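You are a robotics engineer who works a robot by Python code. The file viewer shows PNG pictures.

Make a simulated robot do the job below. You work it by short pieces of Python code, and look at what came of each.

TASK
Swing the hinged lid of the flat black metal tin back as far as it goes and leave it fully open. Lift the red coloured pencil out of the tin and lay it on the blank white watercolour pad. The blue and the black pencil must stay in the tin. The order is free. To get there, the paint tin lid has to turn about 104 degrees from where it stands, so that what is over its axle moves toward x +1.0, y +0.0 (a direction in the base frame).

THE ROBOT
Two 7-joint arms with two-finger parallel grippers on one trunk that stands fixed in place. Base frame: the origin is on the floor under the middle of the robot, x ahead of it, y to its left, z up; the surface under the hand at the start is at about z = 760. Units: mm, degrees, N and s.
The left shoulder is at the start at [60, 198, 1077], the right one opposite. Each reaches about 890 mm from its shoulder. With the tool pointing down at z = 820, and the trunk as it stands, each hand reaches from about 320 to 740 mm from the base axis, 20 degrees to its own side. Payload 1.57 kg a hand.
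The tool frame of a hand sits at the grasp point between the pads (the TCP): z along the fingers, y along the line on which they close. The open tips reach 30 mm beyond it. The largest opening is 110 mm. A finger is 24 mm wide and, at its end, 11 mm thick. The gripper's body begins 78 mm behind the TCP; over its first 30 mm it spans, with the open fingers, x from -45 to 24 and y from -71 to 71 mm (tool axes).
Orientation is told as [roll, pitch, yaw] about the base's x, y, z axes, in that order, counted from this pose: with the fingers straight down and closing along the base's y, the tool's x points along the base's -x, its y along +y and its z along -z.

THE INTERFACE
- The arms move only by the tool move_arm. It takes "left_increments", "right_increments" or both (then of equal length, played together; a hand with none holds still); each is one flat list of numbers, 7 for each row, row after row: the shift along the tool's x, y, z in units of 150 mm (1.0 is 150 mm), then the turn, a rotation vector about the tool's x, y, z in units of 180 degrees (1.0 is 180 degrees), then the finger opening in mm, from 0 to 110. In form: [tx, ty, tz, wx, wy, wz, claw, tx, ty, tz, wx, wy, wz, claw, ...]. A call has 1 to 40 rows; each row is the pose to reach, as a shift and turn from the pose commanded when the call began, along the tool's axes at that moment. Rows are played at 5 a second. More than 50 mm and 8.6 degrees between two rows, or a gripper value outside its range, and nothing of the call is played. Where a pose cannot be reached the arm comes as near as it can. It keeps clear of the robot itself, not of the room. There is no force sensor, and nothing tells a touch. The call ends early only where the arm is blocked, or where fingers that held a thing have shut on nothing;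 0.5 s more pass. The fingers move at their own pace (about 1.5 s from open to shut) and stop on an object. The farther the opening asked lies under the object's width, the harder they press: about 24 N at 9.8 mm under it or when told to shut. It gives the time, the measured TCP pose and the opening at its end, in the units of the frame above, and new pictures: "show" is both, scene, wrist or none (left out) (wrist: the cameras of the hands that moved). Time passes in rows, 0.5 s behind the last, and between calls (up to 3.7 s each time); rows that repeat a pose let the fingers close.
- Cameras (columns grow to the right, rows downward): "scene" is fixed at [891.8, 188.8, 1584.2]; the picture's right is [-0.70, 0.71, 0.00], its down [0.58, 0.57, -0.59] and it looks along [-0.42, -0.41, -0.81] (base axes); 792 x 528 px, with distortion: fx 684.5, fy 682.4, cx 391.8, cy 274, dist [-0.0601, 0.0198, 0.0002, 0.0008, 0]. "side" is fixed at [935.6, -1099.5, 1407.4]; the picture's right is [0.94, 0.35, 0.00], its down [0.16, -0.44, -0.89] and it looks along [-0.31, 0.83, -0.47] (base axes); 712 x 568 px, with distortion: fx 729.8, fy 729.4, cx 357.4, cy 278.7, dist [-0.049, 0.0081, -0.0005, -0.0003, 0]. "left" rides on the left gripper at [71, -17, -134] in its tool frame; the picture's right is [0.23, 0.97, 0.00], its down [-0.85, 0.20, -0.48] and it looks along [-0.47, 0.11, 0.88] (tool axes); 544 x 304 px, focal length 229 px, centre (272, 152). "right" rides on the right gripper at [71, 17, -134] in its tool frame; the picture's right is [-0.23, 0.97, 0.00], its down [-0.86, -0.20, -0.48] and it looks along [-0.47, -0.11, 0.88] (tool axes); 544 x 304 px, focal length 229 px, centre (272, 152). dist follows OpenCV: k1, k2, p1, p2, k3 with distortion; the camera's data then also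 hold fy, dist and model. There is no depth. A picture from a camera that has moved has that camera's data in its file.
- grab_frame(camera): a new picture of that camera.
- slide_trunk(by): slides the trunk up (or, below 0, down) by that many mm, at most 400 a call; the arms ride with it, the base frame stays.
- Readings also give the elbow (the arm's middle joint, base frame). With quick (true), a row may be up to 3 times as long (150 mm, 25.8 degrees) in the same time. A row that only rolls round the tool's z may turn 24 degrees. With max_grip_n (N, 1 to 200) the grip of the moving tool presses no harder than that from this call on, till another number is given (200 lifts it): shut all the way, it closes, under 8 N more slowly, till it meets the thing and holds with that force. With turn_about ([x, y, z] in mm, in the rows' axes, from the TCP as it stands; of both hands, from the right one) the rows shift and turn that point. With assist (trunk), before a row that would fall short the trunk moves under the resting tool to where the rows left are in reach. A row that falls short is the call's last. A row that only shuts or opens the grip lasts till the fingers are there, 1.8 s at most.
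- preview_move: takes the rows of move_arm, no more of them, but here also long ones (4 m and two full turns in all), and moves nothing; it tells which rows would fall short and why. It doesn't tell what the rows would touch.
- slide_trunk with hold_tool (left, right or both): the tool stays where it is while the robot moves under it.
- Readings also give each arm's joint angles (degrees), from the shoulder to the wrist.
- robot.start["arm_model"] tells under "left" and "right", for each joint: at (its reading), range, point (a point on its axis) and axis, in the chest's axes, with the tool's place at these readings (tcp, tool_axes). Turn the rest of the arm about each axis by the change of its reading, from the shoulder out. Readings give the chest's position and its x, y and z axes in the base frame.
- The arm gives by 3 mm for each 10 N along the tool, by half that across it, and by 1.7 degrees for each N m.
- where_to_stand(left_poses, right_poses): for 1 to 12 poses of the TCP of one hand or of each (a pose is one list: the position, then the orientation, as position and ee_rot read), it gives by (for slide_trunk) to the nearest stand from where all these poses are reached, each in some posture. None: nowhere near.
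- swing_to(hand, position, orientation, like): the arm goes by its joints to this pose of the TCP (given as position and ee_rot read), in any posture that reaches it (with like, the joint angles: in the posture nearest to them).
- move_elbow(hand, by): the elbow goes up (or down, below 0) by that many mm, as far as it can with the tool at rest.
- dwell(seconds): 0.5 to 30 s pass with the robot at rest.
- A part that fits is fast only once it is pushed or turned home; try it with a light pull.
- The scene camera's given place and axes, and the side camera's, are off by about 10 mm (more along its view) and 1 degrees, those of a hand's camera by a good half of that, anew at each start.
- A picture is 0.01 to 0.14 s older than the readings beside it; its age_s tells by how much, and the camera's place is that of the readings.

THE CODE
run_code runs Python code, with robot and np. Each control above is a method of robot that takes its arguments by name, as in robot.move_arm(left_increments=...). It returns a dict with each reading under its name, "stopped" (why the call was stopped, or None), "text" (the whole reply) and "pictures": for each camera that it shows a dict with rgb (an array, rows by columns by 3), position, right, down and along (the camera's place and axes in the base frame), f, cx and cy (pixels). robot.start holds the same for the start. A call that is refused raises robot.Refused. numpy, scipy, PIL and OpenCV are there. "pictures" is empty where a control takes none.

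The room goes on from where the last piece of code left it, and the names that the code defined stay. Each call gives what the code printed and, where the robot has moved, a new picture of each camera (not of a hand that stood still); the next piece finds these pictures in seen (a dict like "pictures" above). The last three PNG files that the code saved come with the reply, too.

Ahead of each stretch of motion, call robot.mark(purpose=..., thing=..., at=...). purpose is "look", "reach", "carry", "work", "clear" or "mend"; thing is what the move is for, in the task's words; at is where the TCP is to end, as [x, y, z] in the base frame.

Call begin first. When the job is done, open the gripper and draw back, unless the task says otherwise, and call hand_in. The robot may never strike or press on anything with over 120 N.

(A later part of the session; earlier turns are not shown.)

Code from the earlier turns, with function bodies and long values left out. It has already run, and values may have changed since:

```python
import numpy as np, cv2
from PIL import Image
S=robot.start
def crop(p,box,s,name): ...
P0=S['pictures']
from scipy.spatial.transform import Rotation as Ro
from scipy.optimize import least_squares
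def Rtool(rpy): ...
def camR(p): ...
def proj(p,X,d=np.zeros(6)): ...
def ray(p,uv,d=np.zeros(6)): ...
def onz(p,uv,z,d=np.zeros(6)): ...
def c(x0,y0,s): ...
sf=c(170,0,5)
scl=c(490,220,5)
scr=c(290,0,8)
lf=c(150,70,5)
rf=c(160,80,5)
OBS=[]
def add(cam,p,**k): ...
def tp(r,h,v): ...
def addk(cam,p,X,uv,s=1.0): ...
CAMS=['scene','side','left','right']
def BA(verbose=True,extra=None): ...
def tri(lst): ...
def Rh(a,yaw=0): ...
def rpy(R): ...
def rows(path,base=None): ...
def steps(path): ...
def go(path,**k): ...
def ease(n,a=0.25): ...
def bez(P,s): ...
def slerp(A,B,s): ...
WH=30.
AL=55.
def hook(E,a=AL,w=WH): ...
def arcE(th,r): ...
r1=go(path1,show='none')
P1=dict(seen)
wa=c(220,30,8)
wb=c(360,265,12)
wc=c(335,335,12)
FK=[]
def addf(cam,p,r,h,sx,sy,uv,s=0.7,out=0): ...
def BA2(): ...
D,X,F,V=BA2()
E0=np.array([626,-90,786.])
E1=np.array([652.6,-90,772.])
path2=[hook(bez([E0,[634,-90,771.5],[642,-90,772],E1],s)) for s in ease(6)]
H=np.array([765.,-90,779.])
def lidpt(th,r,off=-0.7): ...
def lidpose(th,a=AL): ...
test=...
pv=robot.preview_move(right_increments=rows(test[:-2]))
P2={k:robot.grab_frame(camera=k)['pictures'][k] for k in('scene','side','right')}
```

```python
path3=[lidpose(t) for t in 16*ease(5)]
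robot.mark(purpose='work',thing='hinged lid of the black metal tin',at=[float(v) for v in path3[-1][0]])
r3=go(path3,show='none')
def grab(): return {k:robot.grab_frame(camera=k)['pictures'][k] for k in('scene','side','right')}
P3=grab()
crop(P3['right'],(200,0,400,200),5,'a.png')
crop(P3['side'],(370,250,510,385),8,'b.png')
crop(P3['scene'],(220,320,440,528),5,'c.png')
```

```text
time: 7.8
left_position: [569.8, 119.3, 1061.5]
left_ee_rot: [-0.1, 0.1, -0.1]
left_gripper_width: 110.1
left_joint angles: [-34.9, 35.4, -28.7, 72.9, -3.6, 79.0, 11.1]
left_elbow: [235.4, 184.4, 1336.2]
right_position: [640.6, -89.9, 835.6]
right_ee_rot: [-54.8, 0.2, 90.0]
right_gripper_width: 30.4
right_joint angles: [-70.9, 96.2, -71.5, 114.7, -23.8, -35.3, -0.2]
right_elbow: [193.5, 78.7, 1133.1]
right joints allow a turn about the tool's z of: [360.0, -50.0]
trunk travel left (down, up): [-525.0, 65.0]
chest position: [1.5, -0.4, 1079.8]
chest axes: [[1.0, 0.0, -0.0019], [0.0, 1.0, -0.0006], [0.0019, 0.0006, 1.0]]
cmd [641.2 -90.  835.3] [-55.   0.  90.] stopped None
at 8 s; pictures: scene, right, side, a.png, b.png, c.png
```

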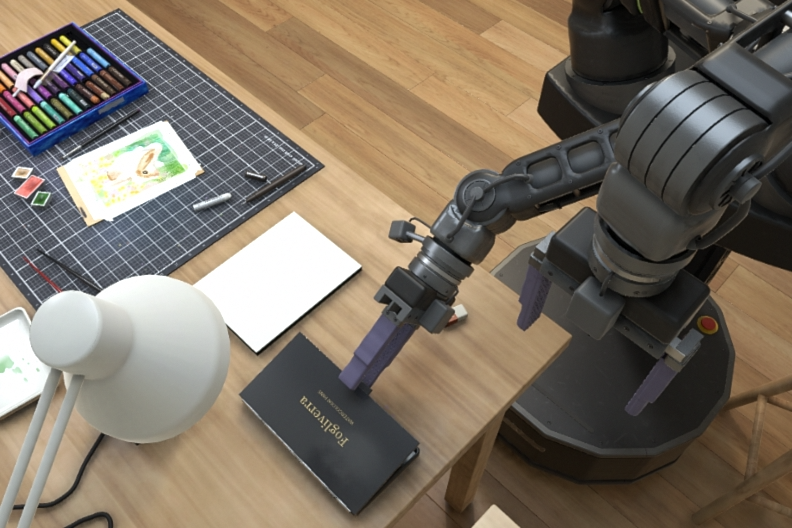

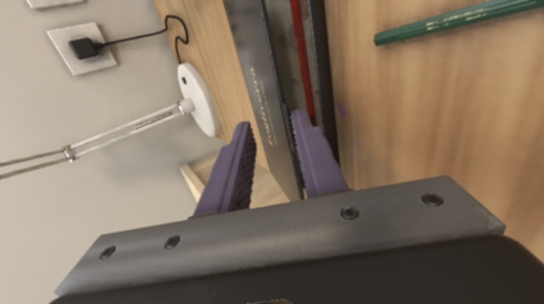

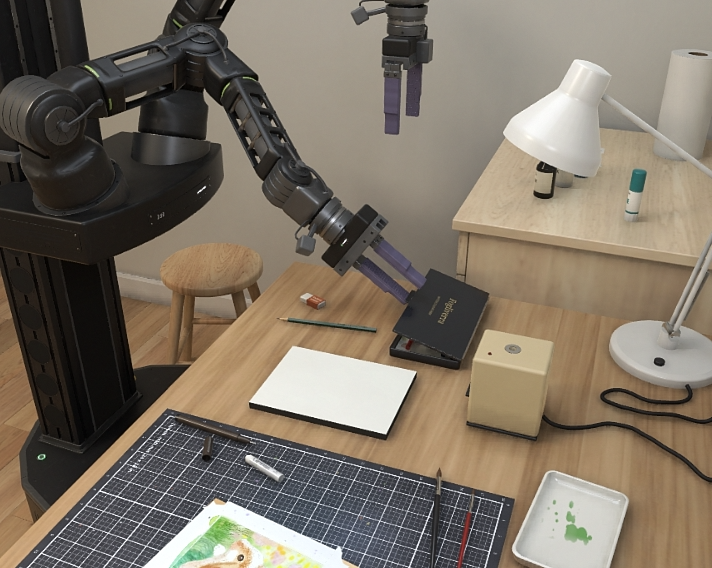

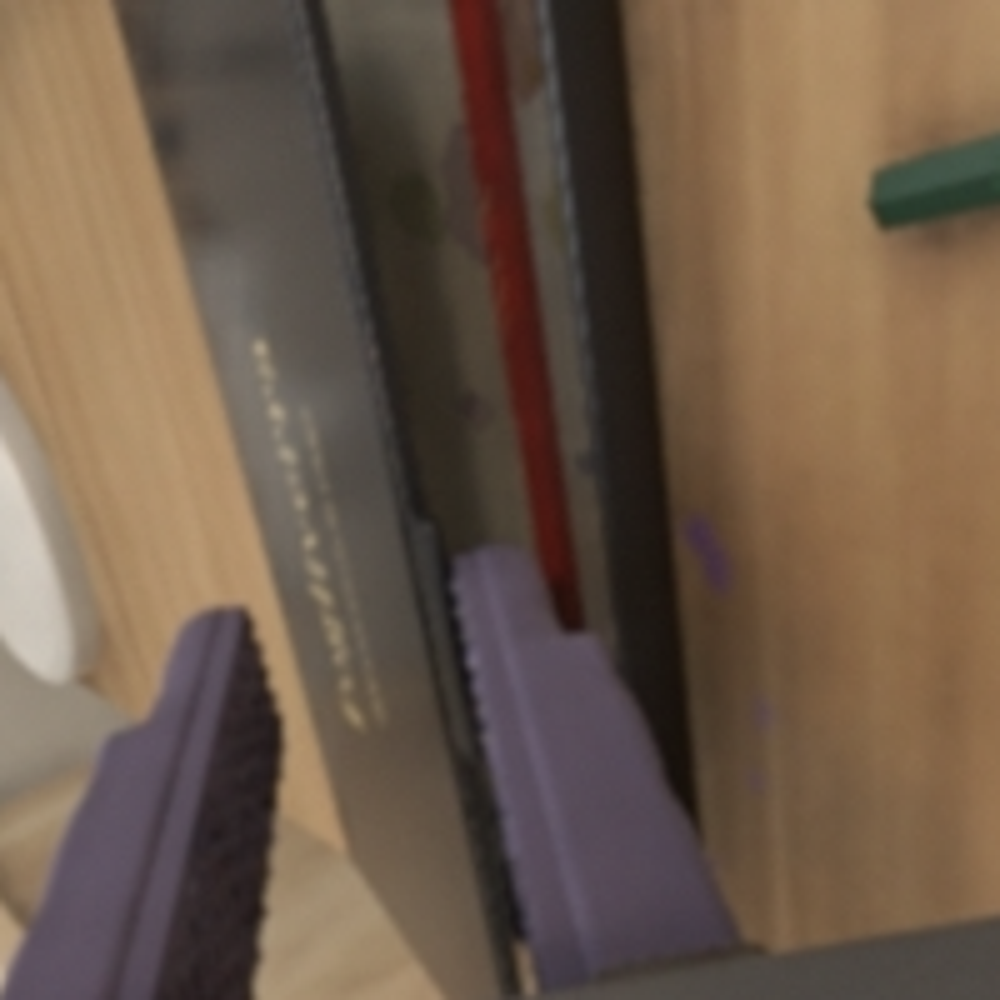

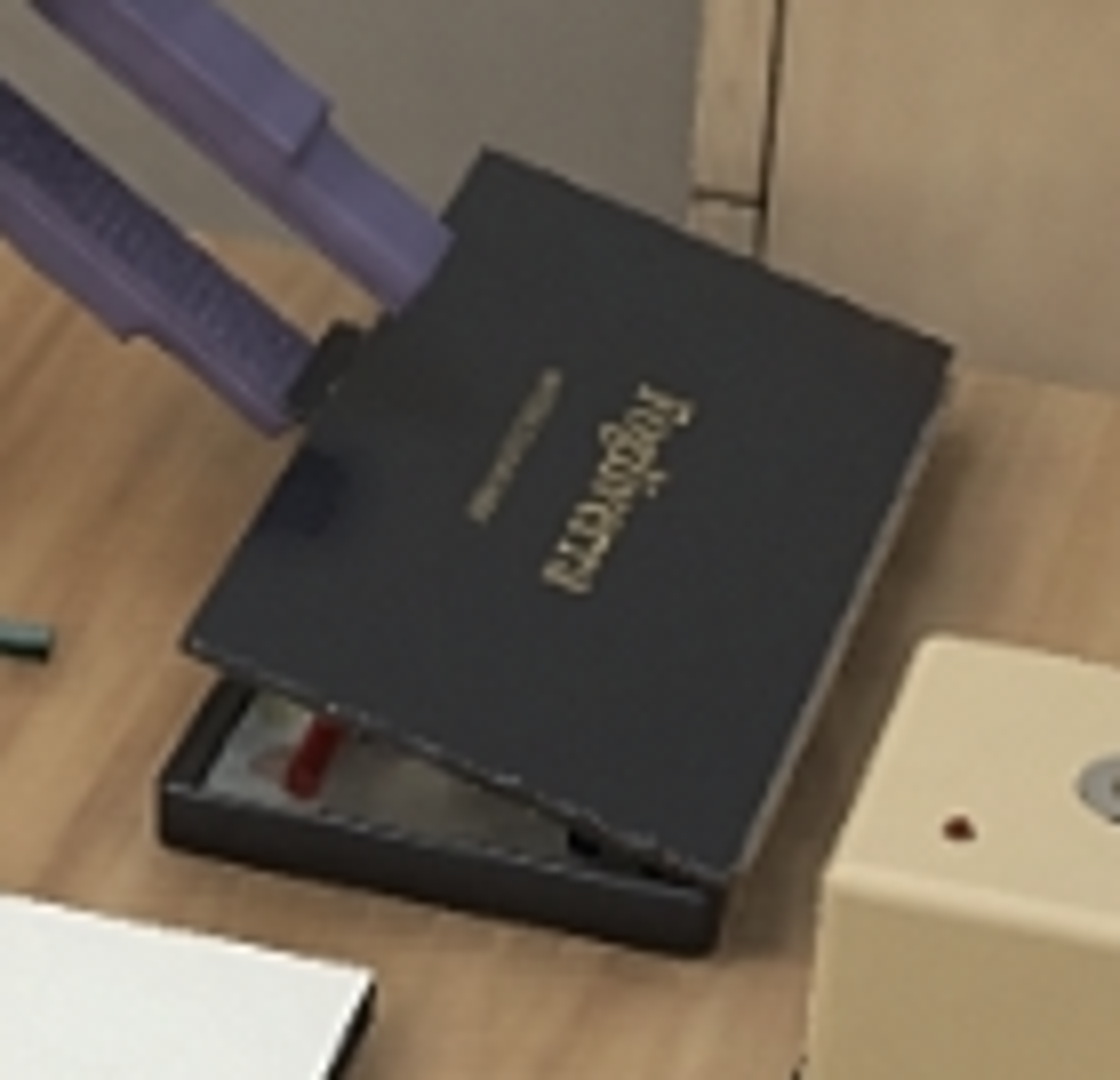

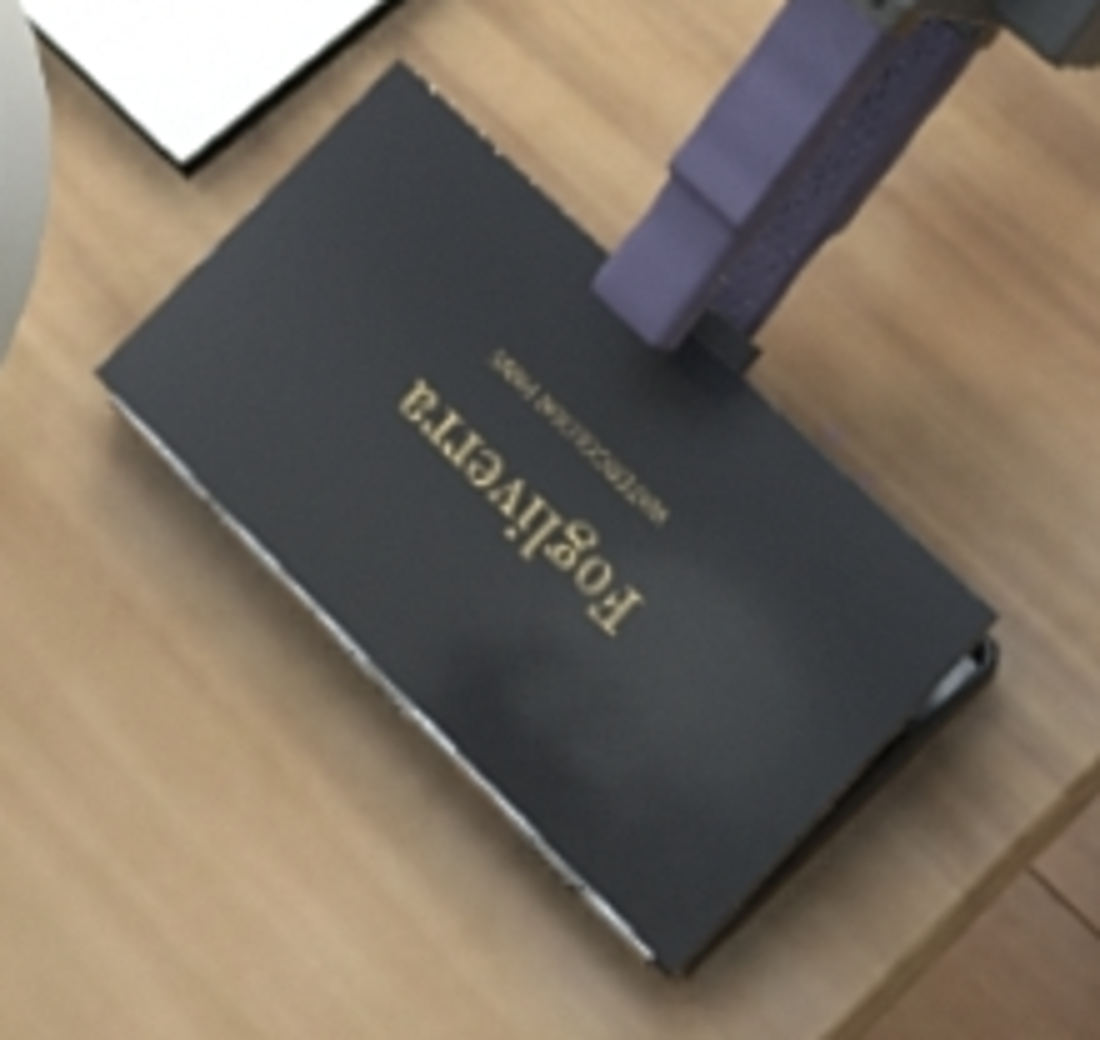

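```python
path4=[lidpose(t) for t in 16+(104-16)*ease(17,0.25)]
print(steps(path4))
robot.mark(purpose='work',thing='hinged lid of the black metal tin',at=[float(v) for v in path4[-1][0]])
r4=go(path4,show='none')
P4=grab()
crop(P4['right'],(200,0,544,240),4,'a.png')
crop(P4['side'],(370,210,530,385),6,'b.png')
crop(P4['scene'],(170,320,440,528),5,'c.png')
```

```text
(np.float64(14.29041426889532), np.float64(0.0))
time: 11.5
left_position: [569.9, 119.1, 1061.6]
left_ee_rot: [-0.1, 0.1, -0.1]
left_gripper_width: 110.1
left_joint angles: [-35.1, 35.2, -28.7, 72.5, -3.6, 79.5, 11.1]
left_elbow: [235.8, 180.5, 1331.8]
right_position: [777.7, -90.1, 918.0]
right_ee_rot: [-54.8, 0.2, 90.0]
right_gripper_width: 30.1
right_joint angles: [-50.0, 76.3, -66.1, 83.6, -62.9, -16.5, 15.0]
right_elbow: [280.7, -23.2, 1205.5]
right joints allow a turn about the tool's z of: [360.0, -220.0]
trunk travel left (down, up): [-525.0, 65.0]
chest position: [2.7, 1.0, 1076.8]
chest axes: [[1.0, 0.0, -0.0023], [0.0, 1.0, -0.0003], [0.0023, 0.0003, 1.0]]
cmd [777.7 -90.  916.9] [-55.   0.  90.] stopped None
at 12 s; pictures: scene, right, side, a.png, b.png, c.png
```

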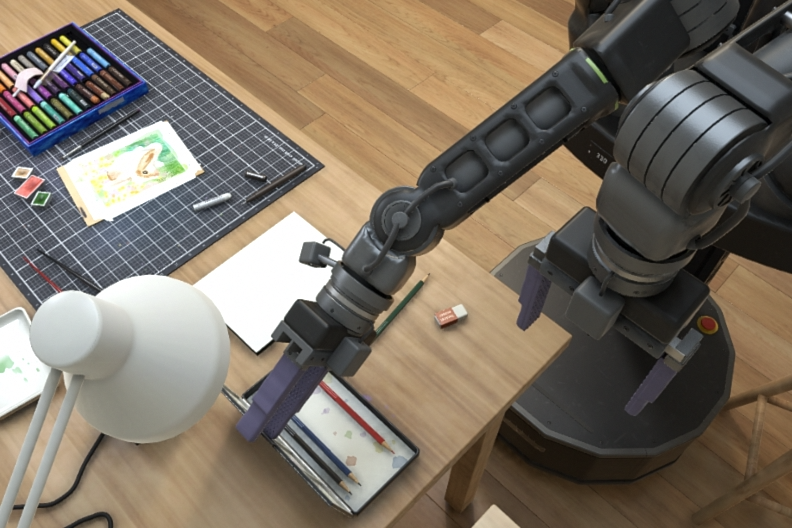

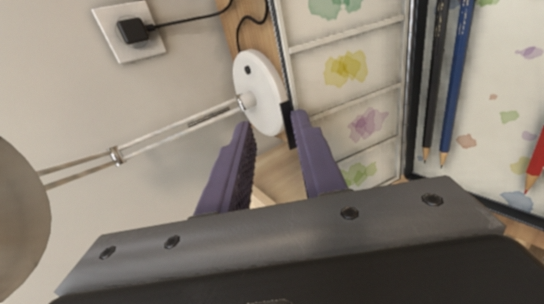

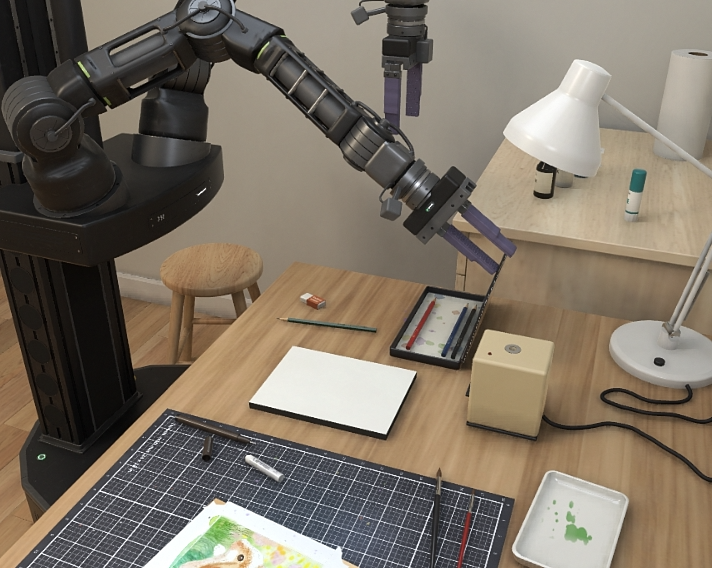

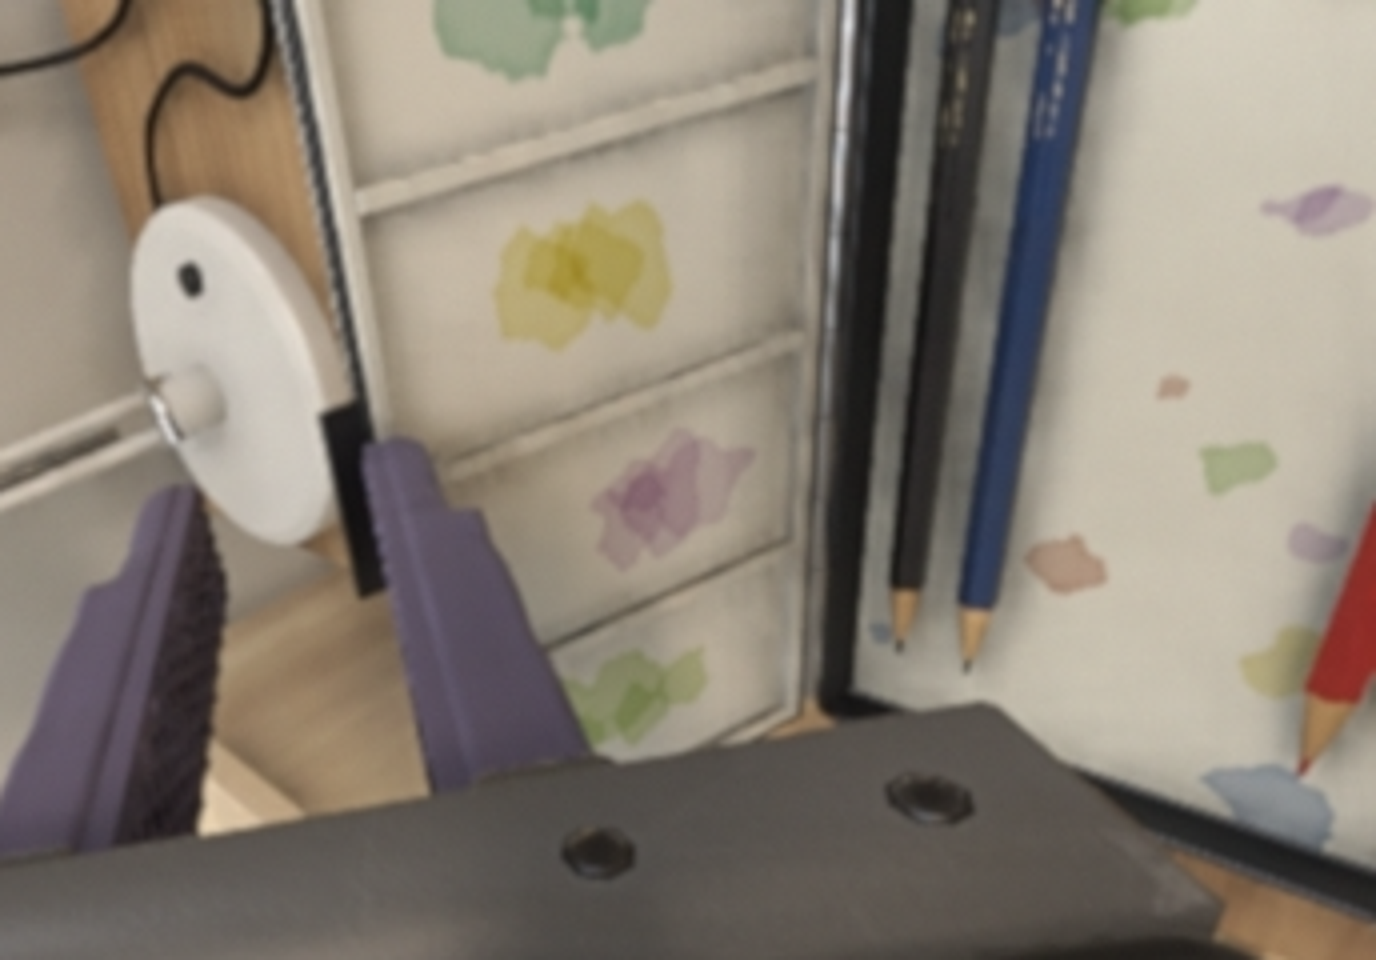

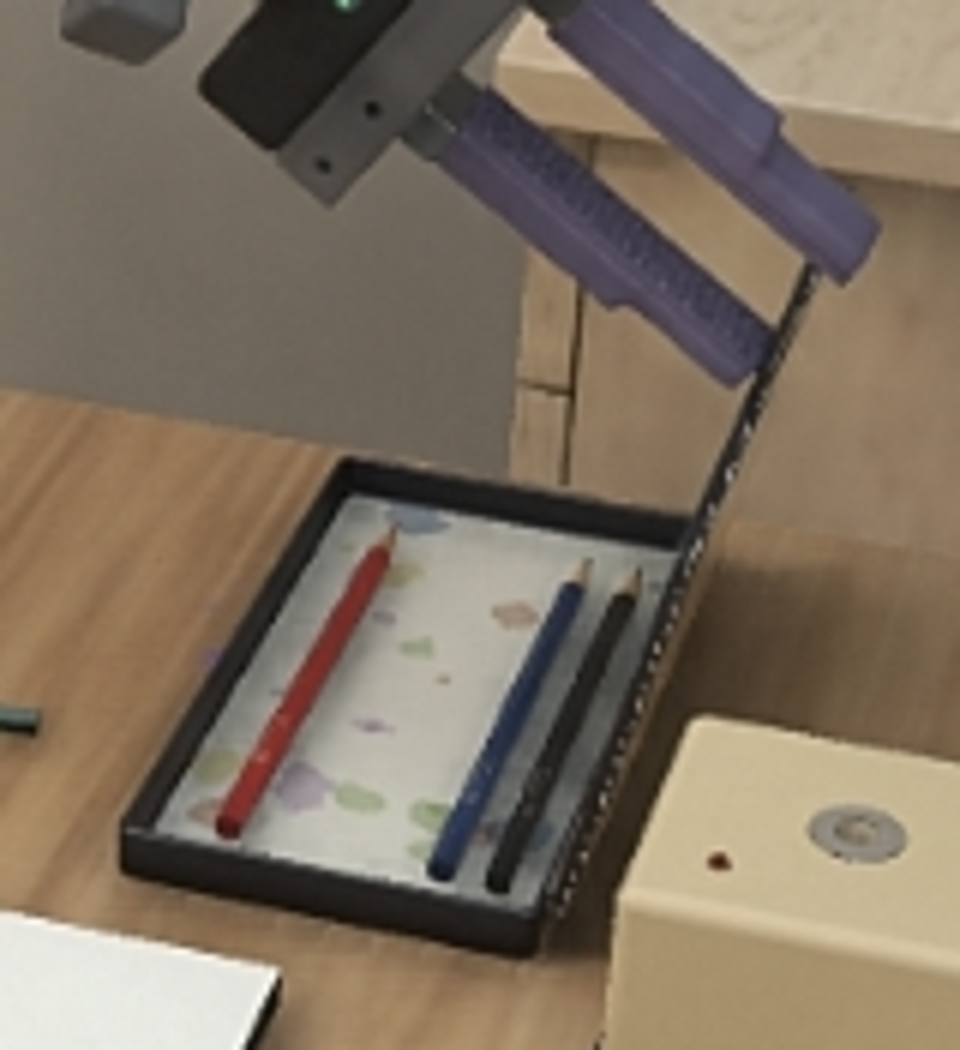

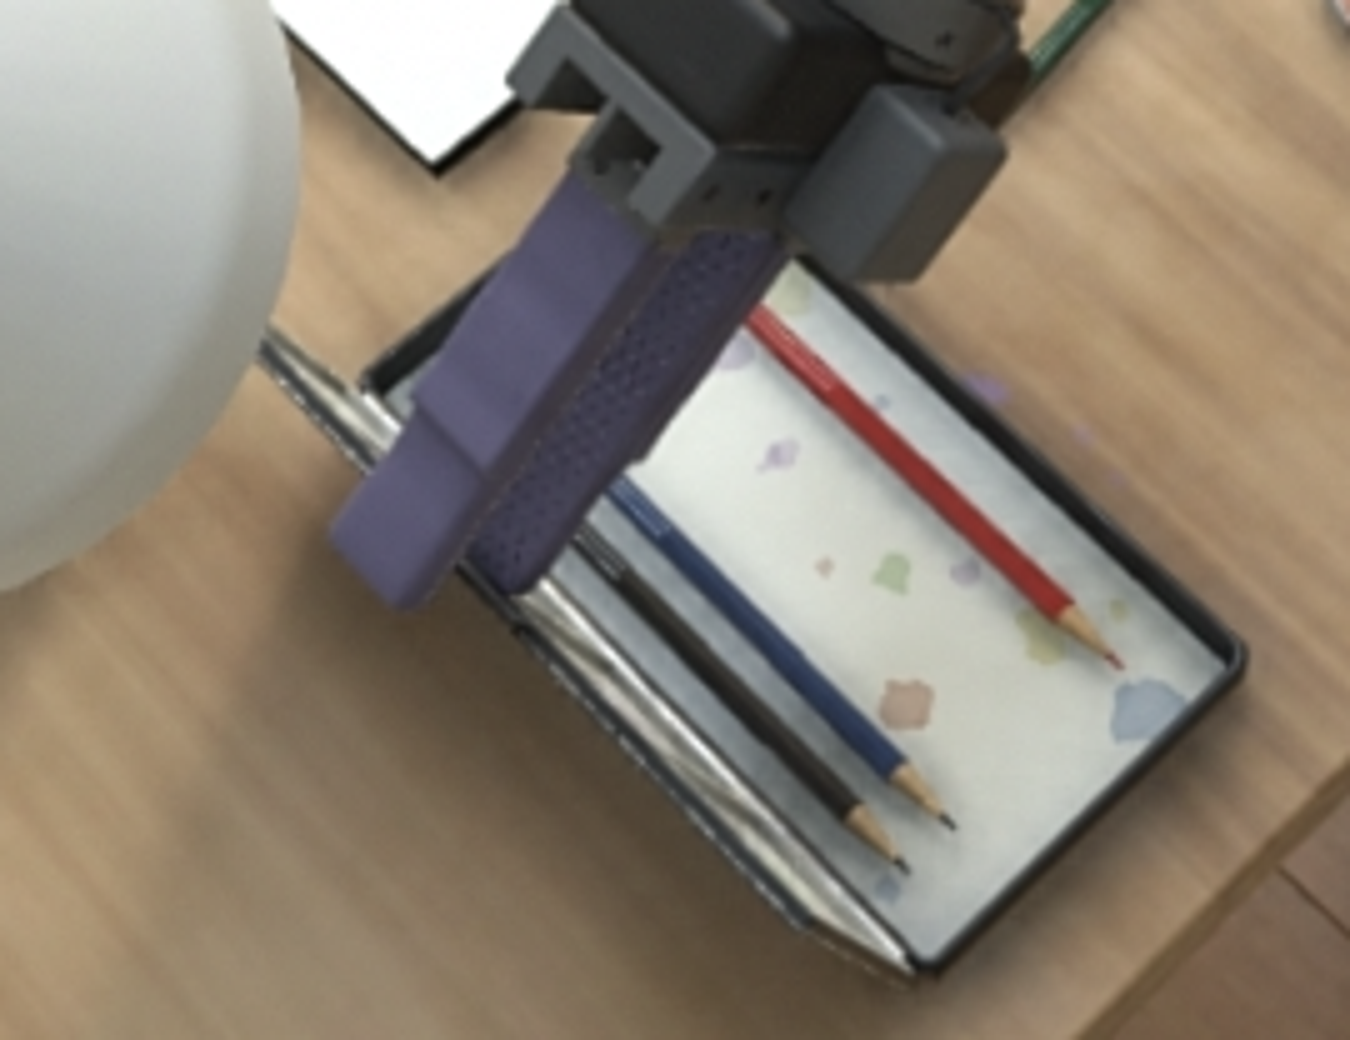

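```python
qa=c(200,0,4); qb=c(370,210,6); qc=c(170,320,5)
def rotl(Y,th,Hh=H): return Hh+Ro.from_euler('y',th,degrees=True).apply(Y-Hh)
for th in (100,102,104,106,108):
    print(th,'scene Lnl',(proj(P4['scene'],rotl(X['Lnl'],th),D['scene'])-(170,320))*5,'side Lnr',(proj(P4['side'],rotl(X['Lnr'],th),D['side'])-(370,210))*6,'wrist Tr,Tl',(proj(P4['right'],rotl(X['Tr'],th),D['right'])-(200,0))*4,(proj(P4['right'],rotl(X['Tl'],th),D['right'])-(200,0))*4)
print('red tip',tri([('scene',P4['scene'],qc(1125,668)),('side',P4['side'],qb(397,521)),('right',P4['right'],qa(1301,779))]))
print('red cone',tri([('scene',P4['scene'],qc(1064,612)),('side',P4['side'],qb(381,552)),('right',P4['right'],qa(1333,697))]))
print('blue tip',tri([('scene',P4['scene'],qc(957,828)),('side',P4['side'],qb(590,552)),('right',P4['right'],qa(966,675))]))
print('spot',tri([('scene',P4['scene'],qc(825,567)),('side',P4['side'],qb(443,680)),('right',P4['right'],qa(1173,387))]))
print('spot2',tri([('scene',P4['scene'],qc(907,703)),('side',P4['side'],qb(515,613)),('right',P4['right'],qa(1066,565))]))
print('spot3',tri([('scene',P4['scene'],qc(965,571)),('side',P4['side'],qb(381,617)),('right',P4['right'],qa(1317,542))]))
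for z in (766,767,768):
    print(z,onz(P4['scene'],qc(752,312),z,D['scene']),onz(P4['scene'],qc(1064,612),z,D['scene']),onz(P4['side'],qb(228,828),z,D['side']),onz(P4['side'],qb(381,552),z,D['side']))
print('wall foot',onz(P4['scene'],qc(1000,455),763,D['scene']),onz(P4['scene'],qc(1225,662),763,D['scene']))
def pair(a,b,box,s,name):
    ims=[np.array(Image.fromarray(p['rgb']).crop(box).resize(((box[2]-box[0])*s,(box[3]-box[1])*s),Image.BICUBIC)) for p in (a,b)]
    Image.fromarray(np.vstack(ims)).save(name)
pair(P3['side'],P4['side'],(380,335,480,375),12,'a.png')
crop(P4['right'],(260,80,330,160),12,'b.png')
crop(P4['scene'],(300,470,370,525),14,'c.png')
```

```text
100 scene Lnl [830.7 902.1] side Lnr [666.1 539.7] wrist Tr,Tl [331.  422.7] [372.4 616. ]
102 scene Lnl [817.  916.7] side Lnr [681.9 545.7] wrist Tr,Tl [320.7 418.1] [362.4 608. ]
104 scene Lnl [803.4 931.3] side Lnr [697.6 552.1] wrist Tr,Tl [311.6 413.3] [353.4 600. ]
106 scene Lnl [790.  946.1] side Lnr [713. 559.] wrist Tr,Tl [303.6 408.6] [345.4 592.1]
108 scene Lnl [776.7 960.9] side Lnr [728.3 566.3] wrist Tr,Tl [296.7 403.8] [338.4 584.2]
red tip (array([677.2,  -4.1, 769.8]), [0.4, 0.6, 1.0])
red cone (array([677.6, -24.5, 770.7]), [0.2, 0.5, 0.6])
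blue tip (array([734.1,  -4.6, 770.6]), [0.4, 0.4, 0.7])
spot (array([710.3, -77. , 765. ]), [0.2, 0.8, 0.9])
spot2 (array([720.4, -36.7, 765.9]), [0.4, 0.4, 0.7])
spot3 (array([686. , -51.3, 765.6]), [0.1, 1.2, 1.1])
766 [ 675.8 -142.3  766. ] [676.2 -25.8 766. ] [ 676.  -170.6  766. ] [675.5 -17.3 766. ]
767 [ 676.1 -141.9  767. ] [676.4 -25.6 767. ] [ 676.4 -172.   767. ] [675.9 -19.  767. ]
768 [ 676.4 -141.5  768. ] [676.7 -25.3 768. ] [ 676.8 -173.5  768. ] [676.3 -20.7 768. ]
wall foot [657.  -68.3 763. ] [656.3  10.9 763. ]
at 12 s; pictures: a.png, b.png, c.png
```

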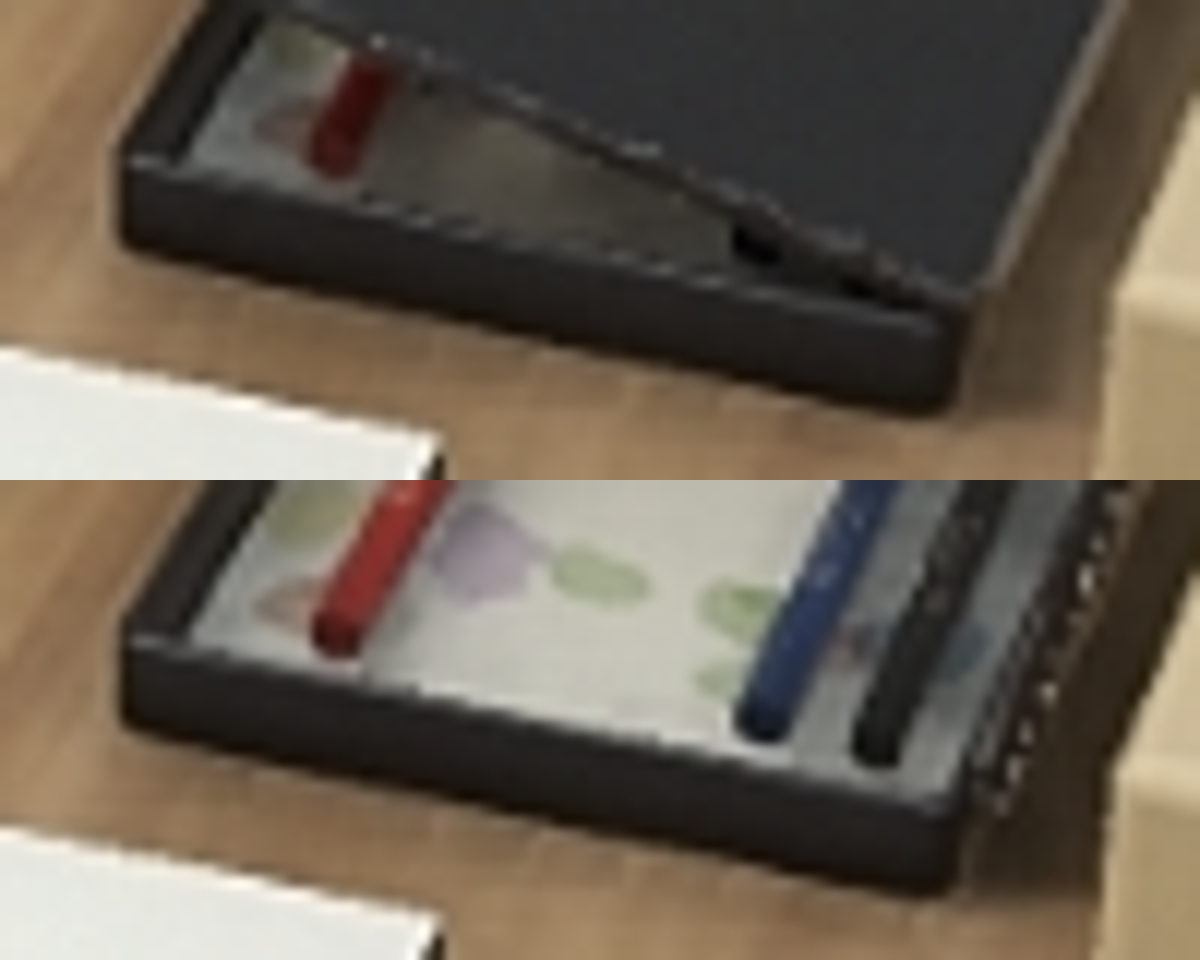

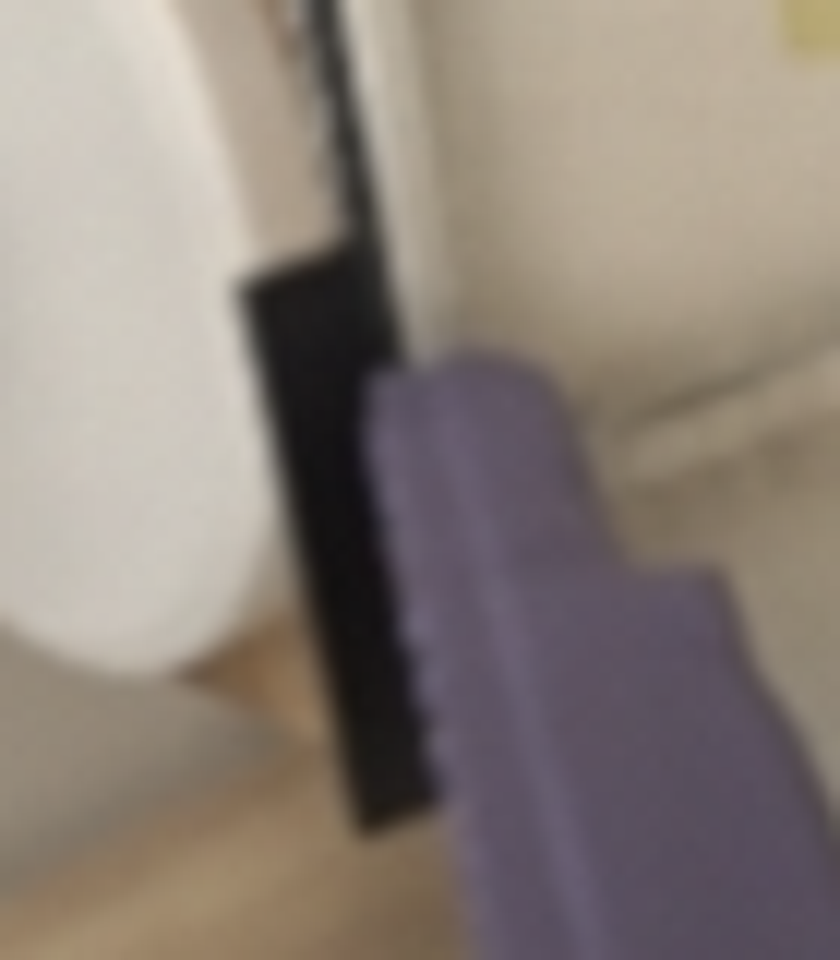

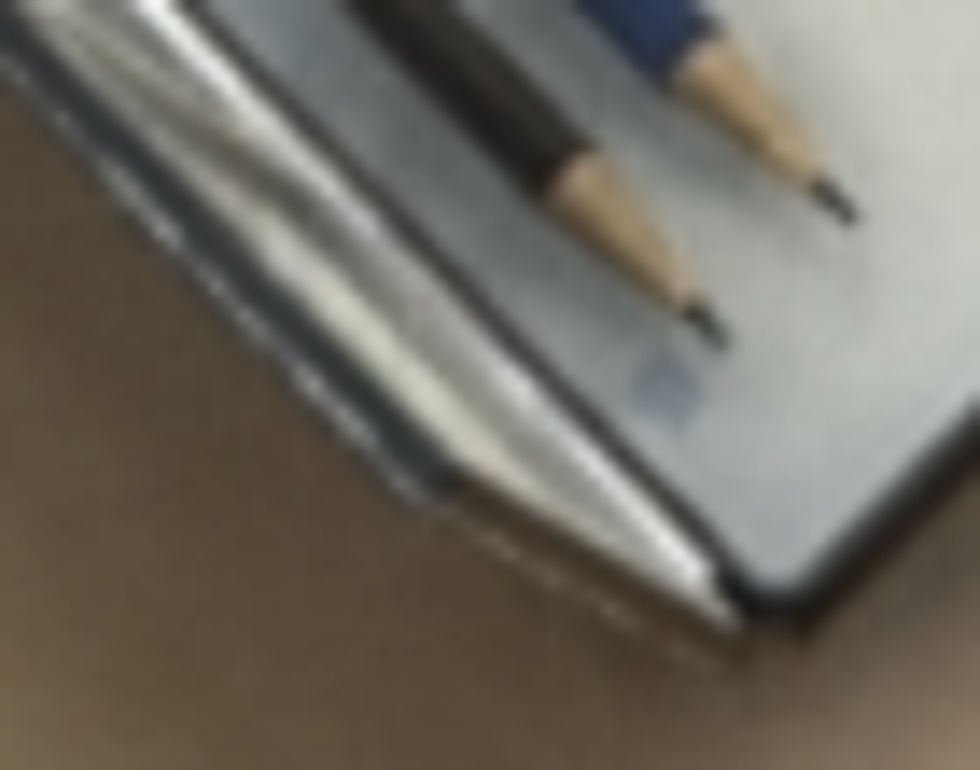

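```python
def edge(p,rows_,cols,axis):
    im=p['rgb'].astype(float)[...,0][rows_[0]:rows_[1],cols[0]:cols[1]]
    if axis==0: im=im.T
    out=[]
    for v in im:
        m=(v[:2].mean()+v[-2:].mean())/2; s=np.sign(v-m); i=np.where(s[1:]!=s[:-1])[0]
        if len(i): i=i[0]; out.append(i+(m-v[i])/(v[i+1]-v[i]))
    return round(float(np.mean(out)),2)
for n,P in (('0',P0),('1',P1),('2',P2),('3',P3),('4',P4),('4b',grab())):
    print(n,'side left',edge(P['side'],(350,354),(385,394),1),'bottom near',edge(P['side'],(352,362),(393,402),0),'bottom far',edge(P['side'],(364,373),(448,456),0),'scene corner',edge(P['scene'],(452,458),(411,426),1),'ref pad',edge(P['side'],(403,407),(244,254),1))
pair(P3['scene'],P4['scene'],(380,430,440,470),14,'a.png')
```

```text
0 side left 3.67 bottom near 5.38 bottom far 4.95 scene corner 8.96 ref pad 4.58
1 side left 3.64 bottom near 5.36 bottom far 4.94 scene corner 7.96 ref pad 4.59
2 side left 3.65 bottom near 5.37 bottom far 4.95 scene corner 8.88 ref pad 4.59
3 side left 4.16 bottom near 5.32 bottom far 4.94 scene corner 5.82 ref pad 4.58
4 side left 4.32 bottom near 5.3 bottom far 4.88 scene corner 5.92 ref pad 4.58
4b side left 4.32 bottom near 5.3 bottom far 4.89 scene corner 5.96 ref pad 4.59
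at 12 s; pictures: a.png
```

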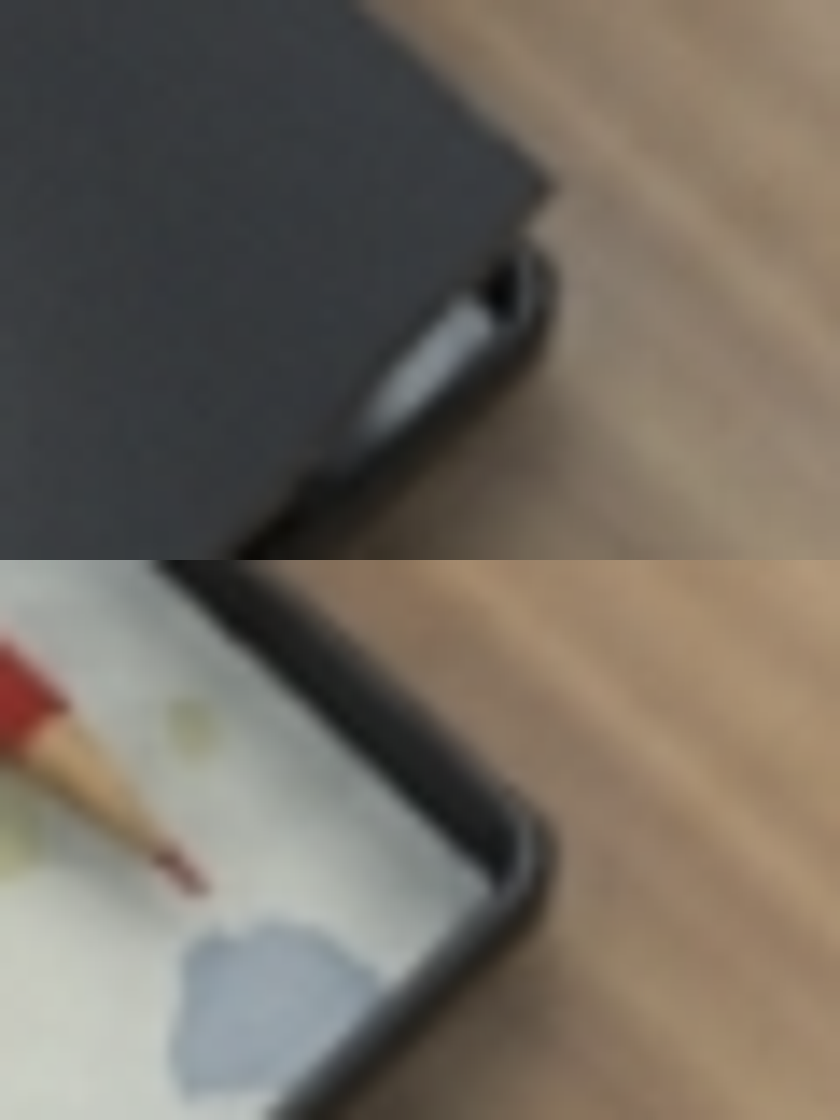

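```python
path5=[lidpose(t) for t in (105.1,106.2)]
robot.mark(purpose='work',thing='hinged lid of the black metal tin',at=[float(v) for v in path5[-1][0]])
r5=go(path5,show='none')
P5=grab()
for n,P in (('4',P4),('5',P5)):
    print(n,'side left',edge(P['side'],(350,354),(385,394),1),'bottom near',edge(P['side'],(352,362),(393,402),0),'bottom far',edge(P['side'],(364,373),(448,456),0))
pair(P4['side'],P5['side'],(380,290,510,375),7,'a.png')
pair(P4['right'],P5['right'],(240,85,360,155),8,'b.png')
crop(P5['scene'],(300,470,370,525),14,'c.png')
```

```text
time: 12.2
left_position: [570.0, 119.1, 1061.5]
left_ee_rot: [-0.1, 0.1, -0.1]
left_gripper_width: 110.1
left_joint angles: [-35.1, 35.2, -28.8, 72.4, -3.6, 79.5, 11.1]
left_elbow: [235.8, 180.5, 1331.8]
right_position: [780.4, -89.3, 916.9]
right_ee_rot: [-54.8, 0.2, 90.0]
right_gripper_width: 30.1
right_joint angles: [-49.1, 76.4, -65.4, 82.4, -63.8, -16.0, 15.6]
right_elbow: [282.9, -24.4, 1203.4]
right joints allow a turn about the tool's z of: [360.0, -220.0]
trunk travel left (down, up): [-525.0, 65.0]
chest position: [2.8, 1.0, 1076.8]
chest axes: [[1.0, 0.0, -0.0024], [0.0, 1.0, -0.0004], [0.0024, 0.0004, 1.0]]
cmd [781.9 -90.  915.8] [-55.   0.  90.] stopped None
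4 side left 4.32 bottom near 5.3 bottom far 4.88
5 side left 4.32 bottom near 5.3 bottom far 4.9
at 12 s; pictures: scene, right, side, a.png, b.png, c.png
```

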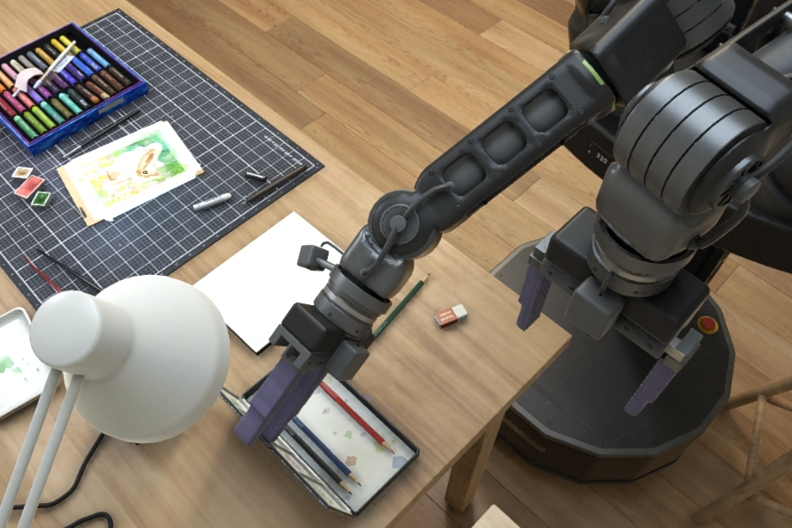

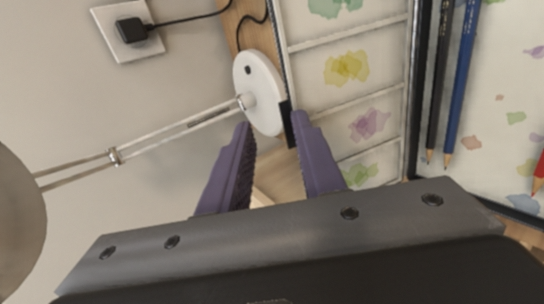

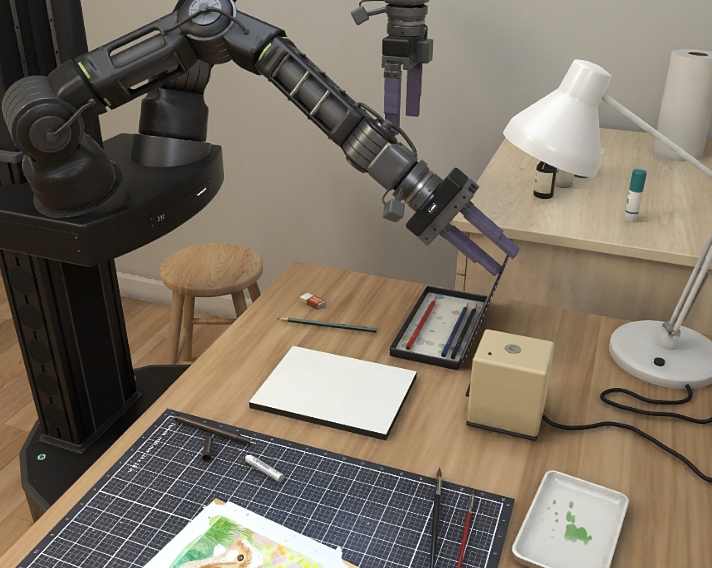

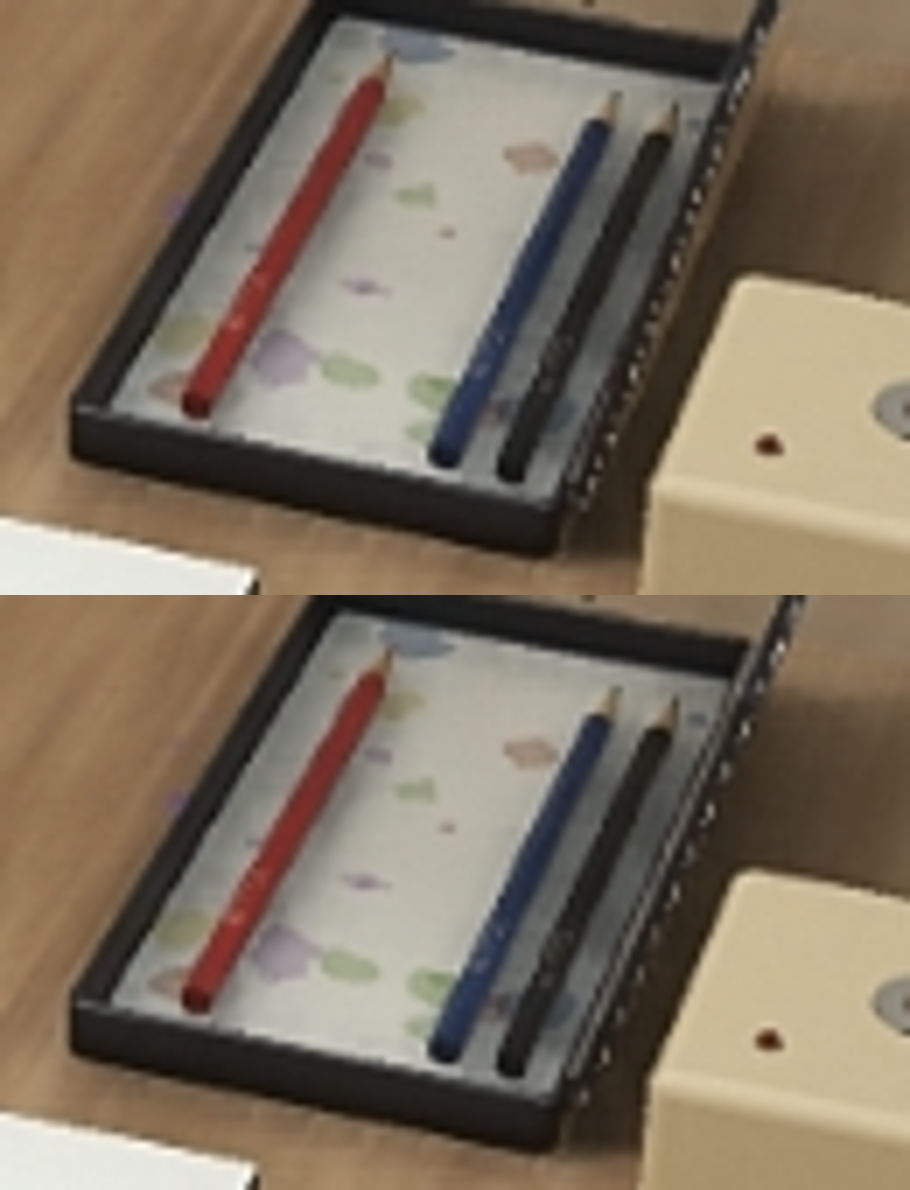

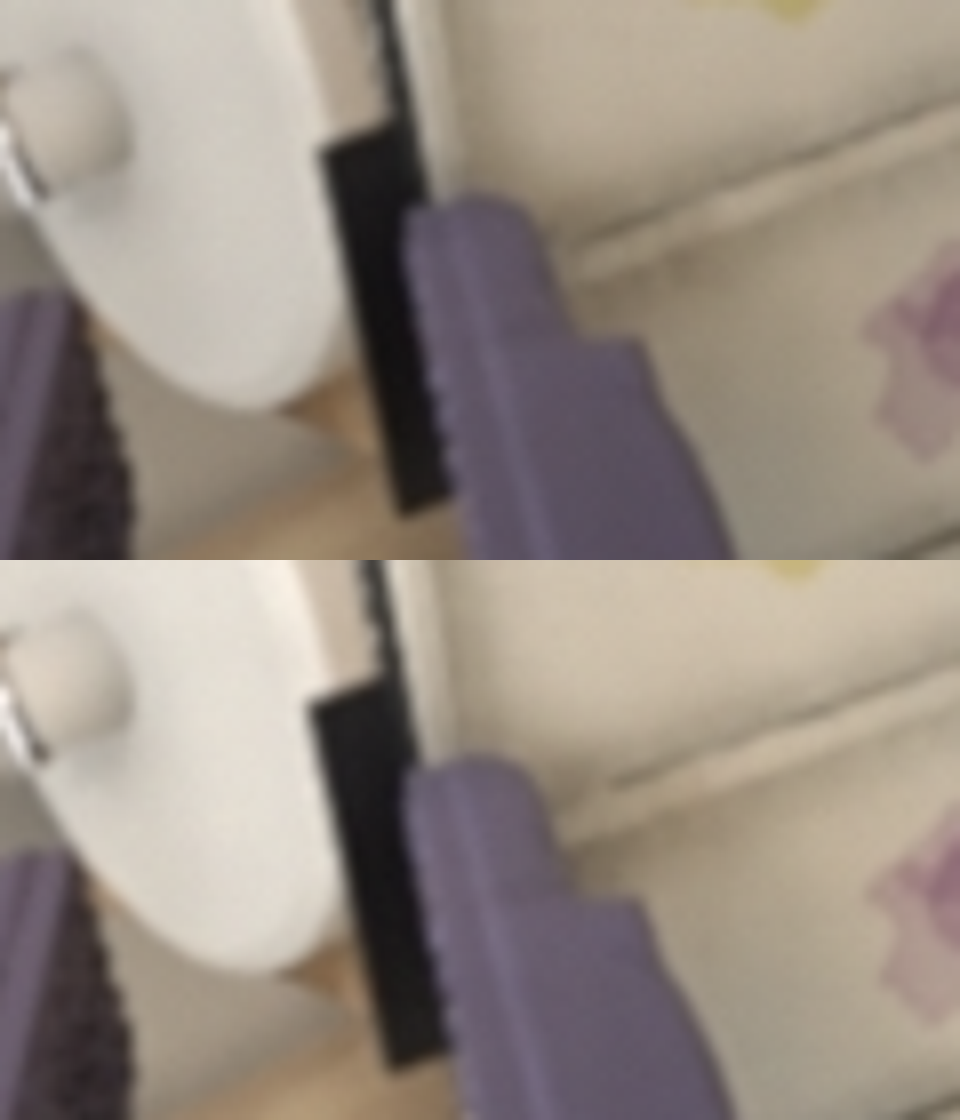

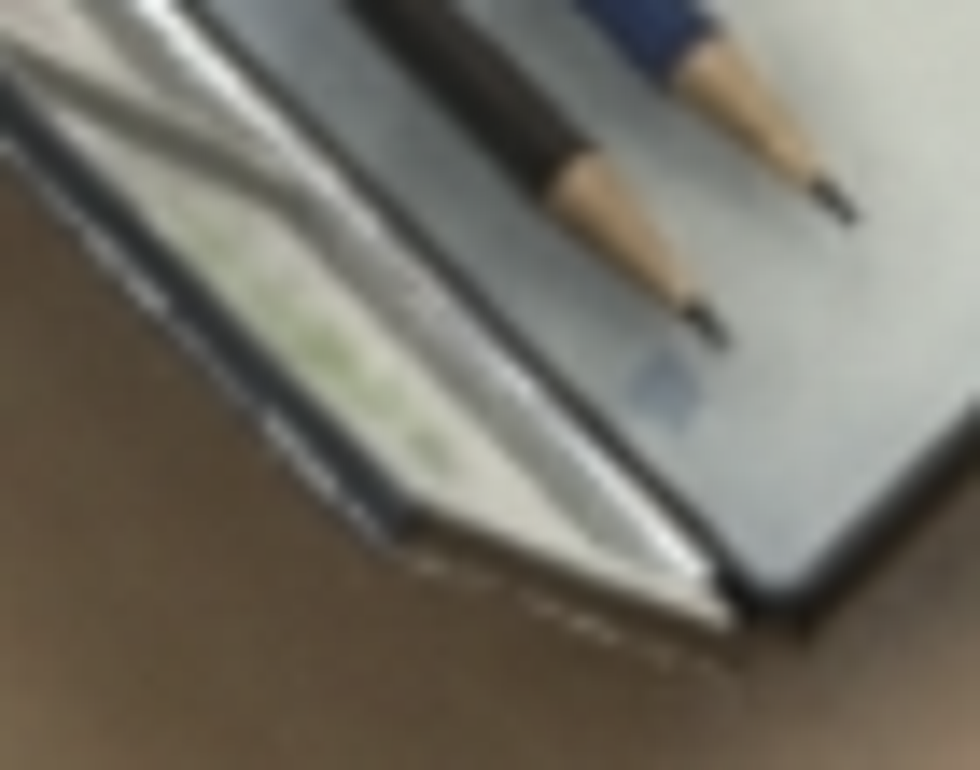

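```python
path6=[lidpose(t) for t in (107.8,109.4,110.4,111.0)]
robot.mark(purpose='work',thing='hinged lid of the black metal tin',at=[float(v) for v in path6[-1][0]])
r6=go(path6,show='none')
P6=grab()
for n,P in (('5',P5),('6',P6)):
    print(n,'side left',edge(P['side'],(350,354),(385,394),1),'bottom near',edge(P['side'],(352,362),(393,402),0),'bottom far',edge(P['side'],(364,373),(448,456),0))
pair(P5['side'],P6['side'],(380,290,510,375),7,'a.png')
pair(P5['right'],P6['right'],(240,85,360,155),8,'b.png')
crop(P6['scene'],(300,470,370,525),14,'c.png')
for th in (104,106,108,110,112): print(th,(proj(P4['scene'],rotl(X['Lnl'],th),D['scene'])-(300,470))*14)
```

```text
time: 13.4
left_position: [569.8, 119.1, 1061.5]
left_ee_rot: [-0.1, 0.1, -0.1]
left_gripper_width: 110.1
left_joint angles: [-35.0, 35.2, -28.7, 72.5, -3.6, 79.5, 11.1]
left_elbow: [235.8, 180.5, 1331.8]
right_position: [789.3, -89.3, 912.5]
right_ee_rot: [-54.8, 0.2, 90.0]
right_gripper_width: 30.3
right_joint angles: [-47.6, 77.3, -65.2, 79.6, -66.8, -15.7, 18.9]
right_elbow: [288.7, -26.7, 1196.4]
right joints allow a turn about the tool's z of: [360.0, -230.0]
trunk travel left (down, up): [-525.0, 65.0]
chest position: [2.6, 1.0, 1077.0]
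chest axes: [[1.0, 0.0, -0.0022], [0.0, 1.0, -0.0004], [0.0022, 0.0004, 1.0]]
cmd [790.9 -90.  912.8] [-55.   0.  90.] stopped None
5 side left 4.32 bottom near 5.3 bottom far 4.9
6 side left 5.44 bottom near 4.7 bottom far 4.53
104 [429.6 507.7]
106 [391.9 549. ]
108 [354.8 590.5]
110 [318.2 632.1]
112 [282.2 673.7]
at 13 s; pictures: scene, right, side, a.png, b.png, c.png
```

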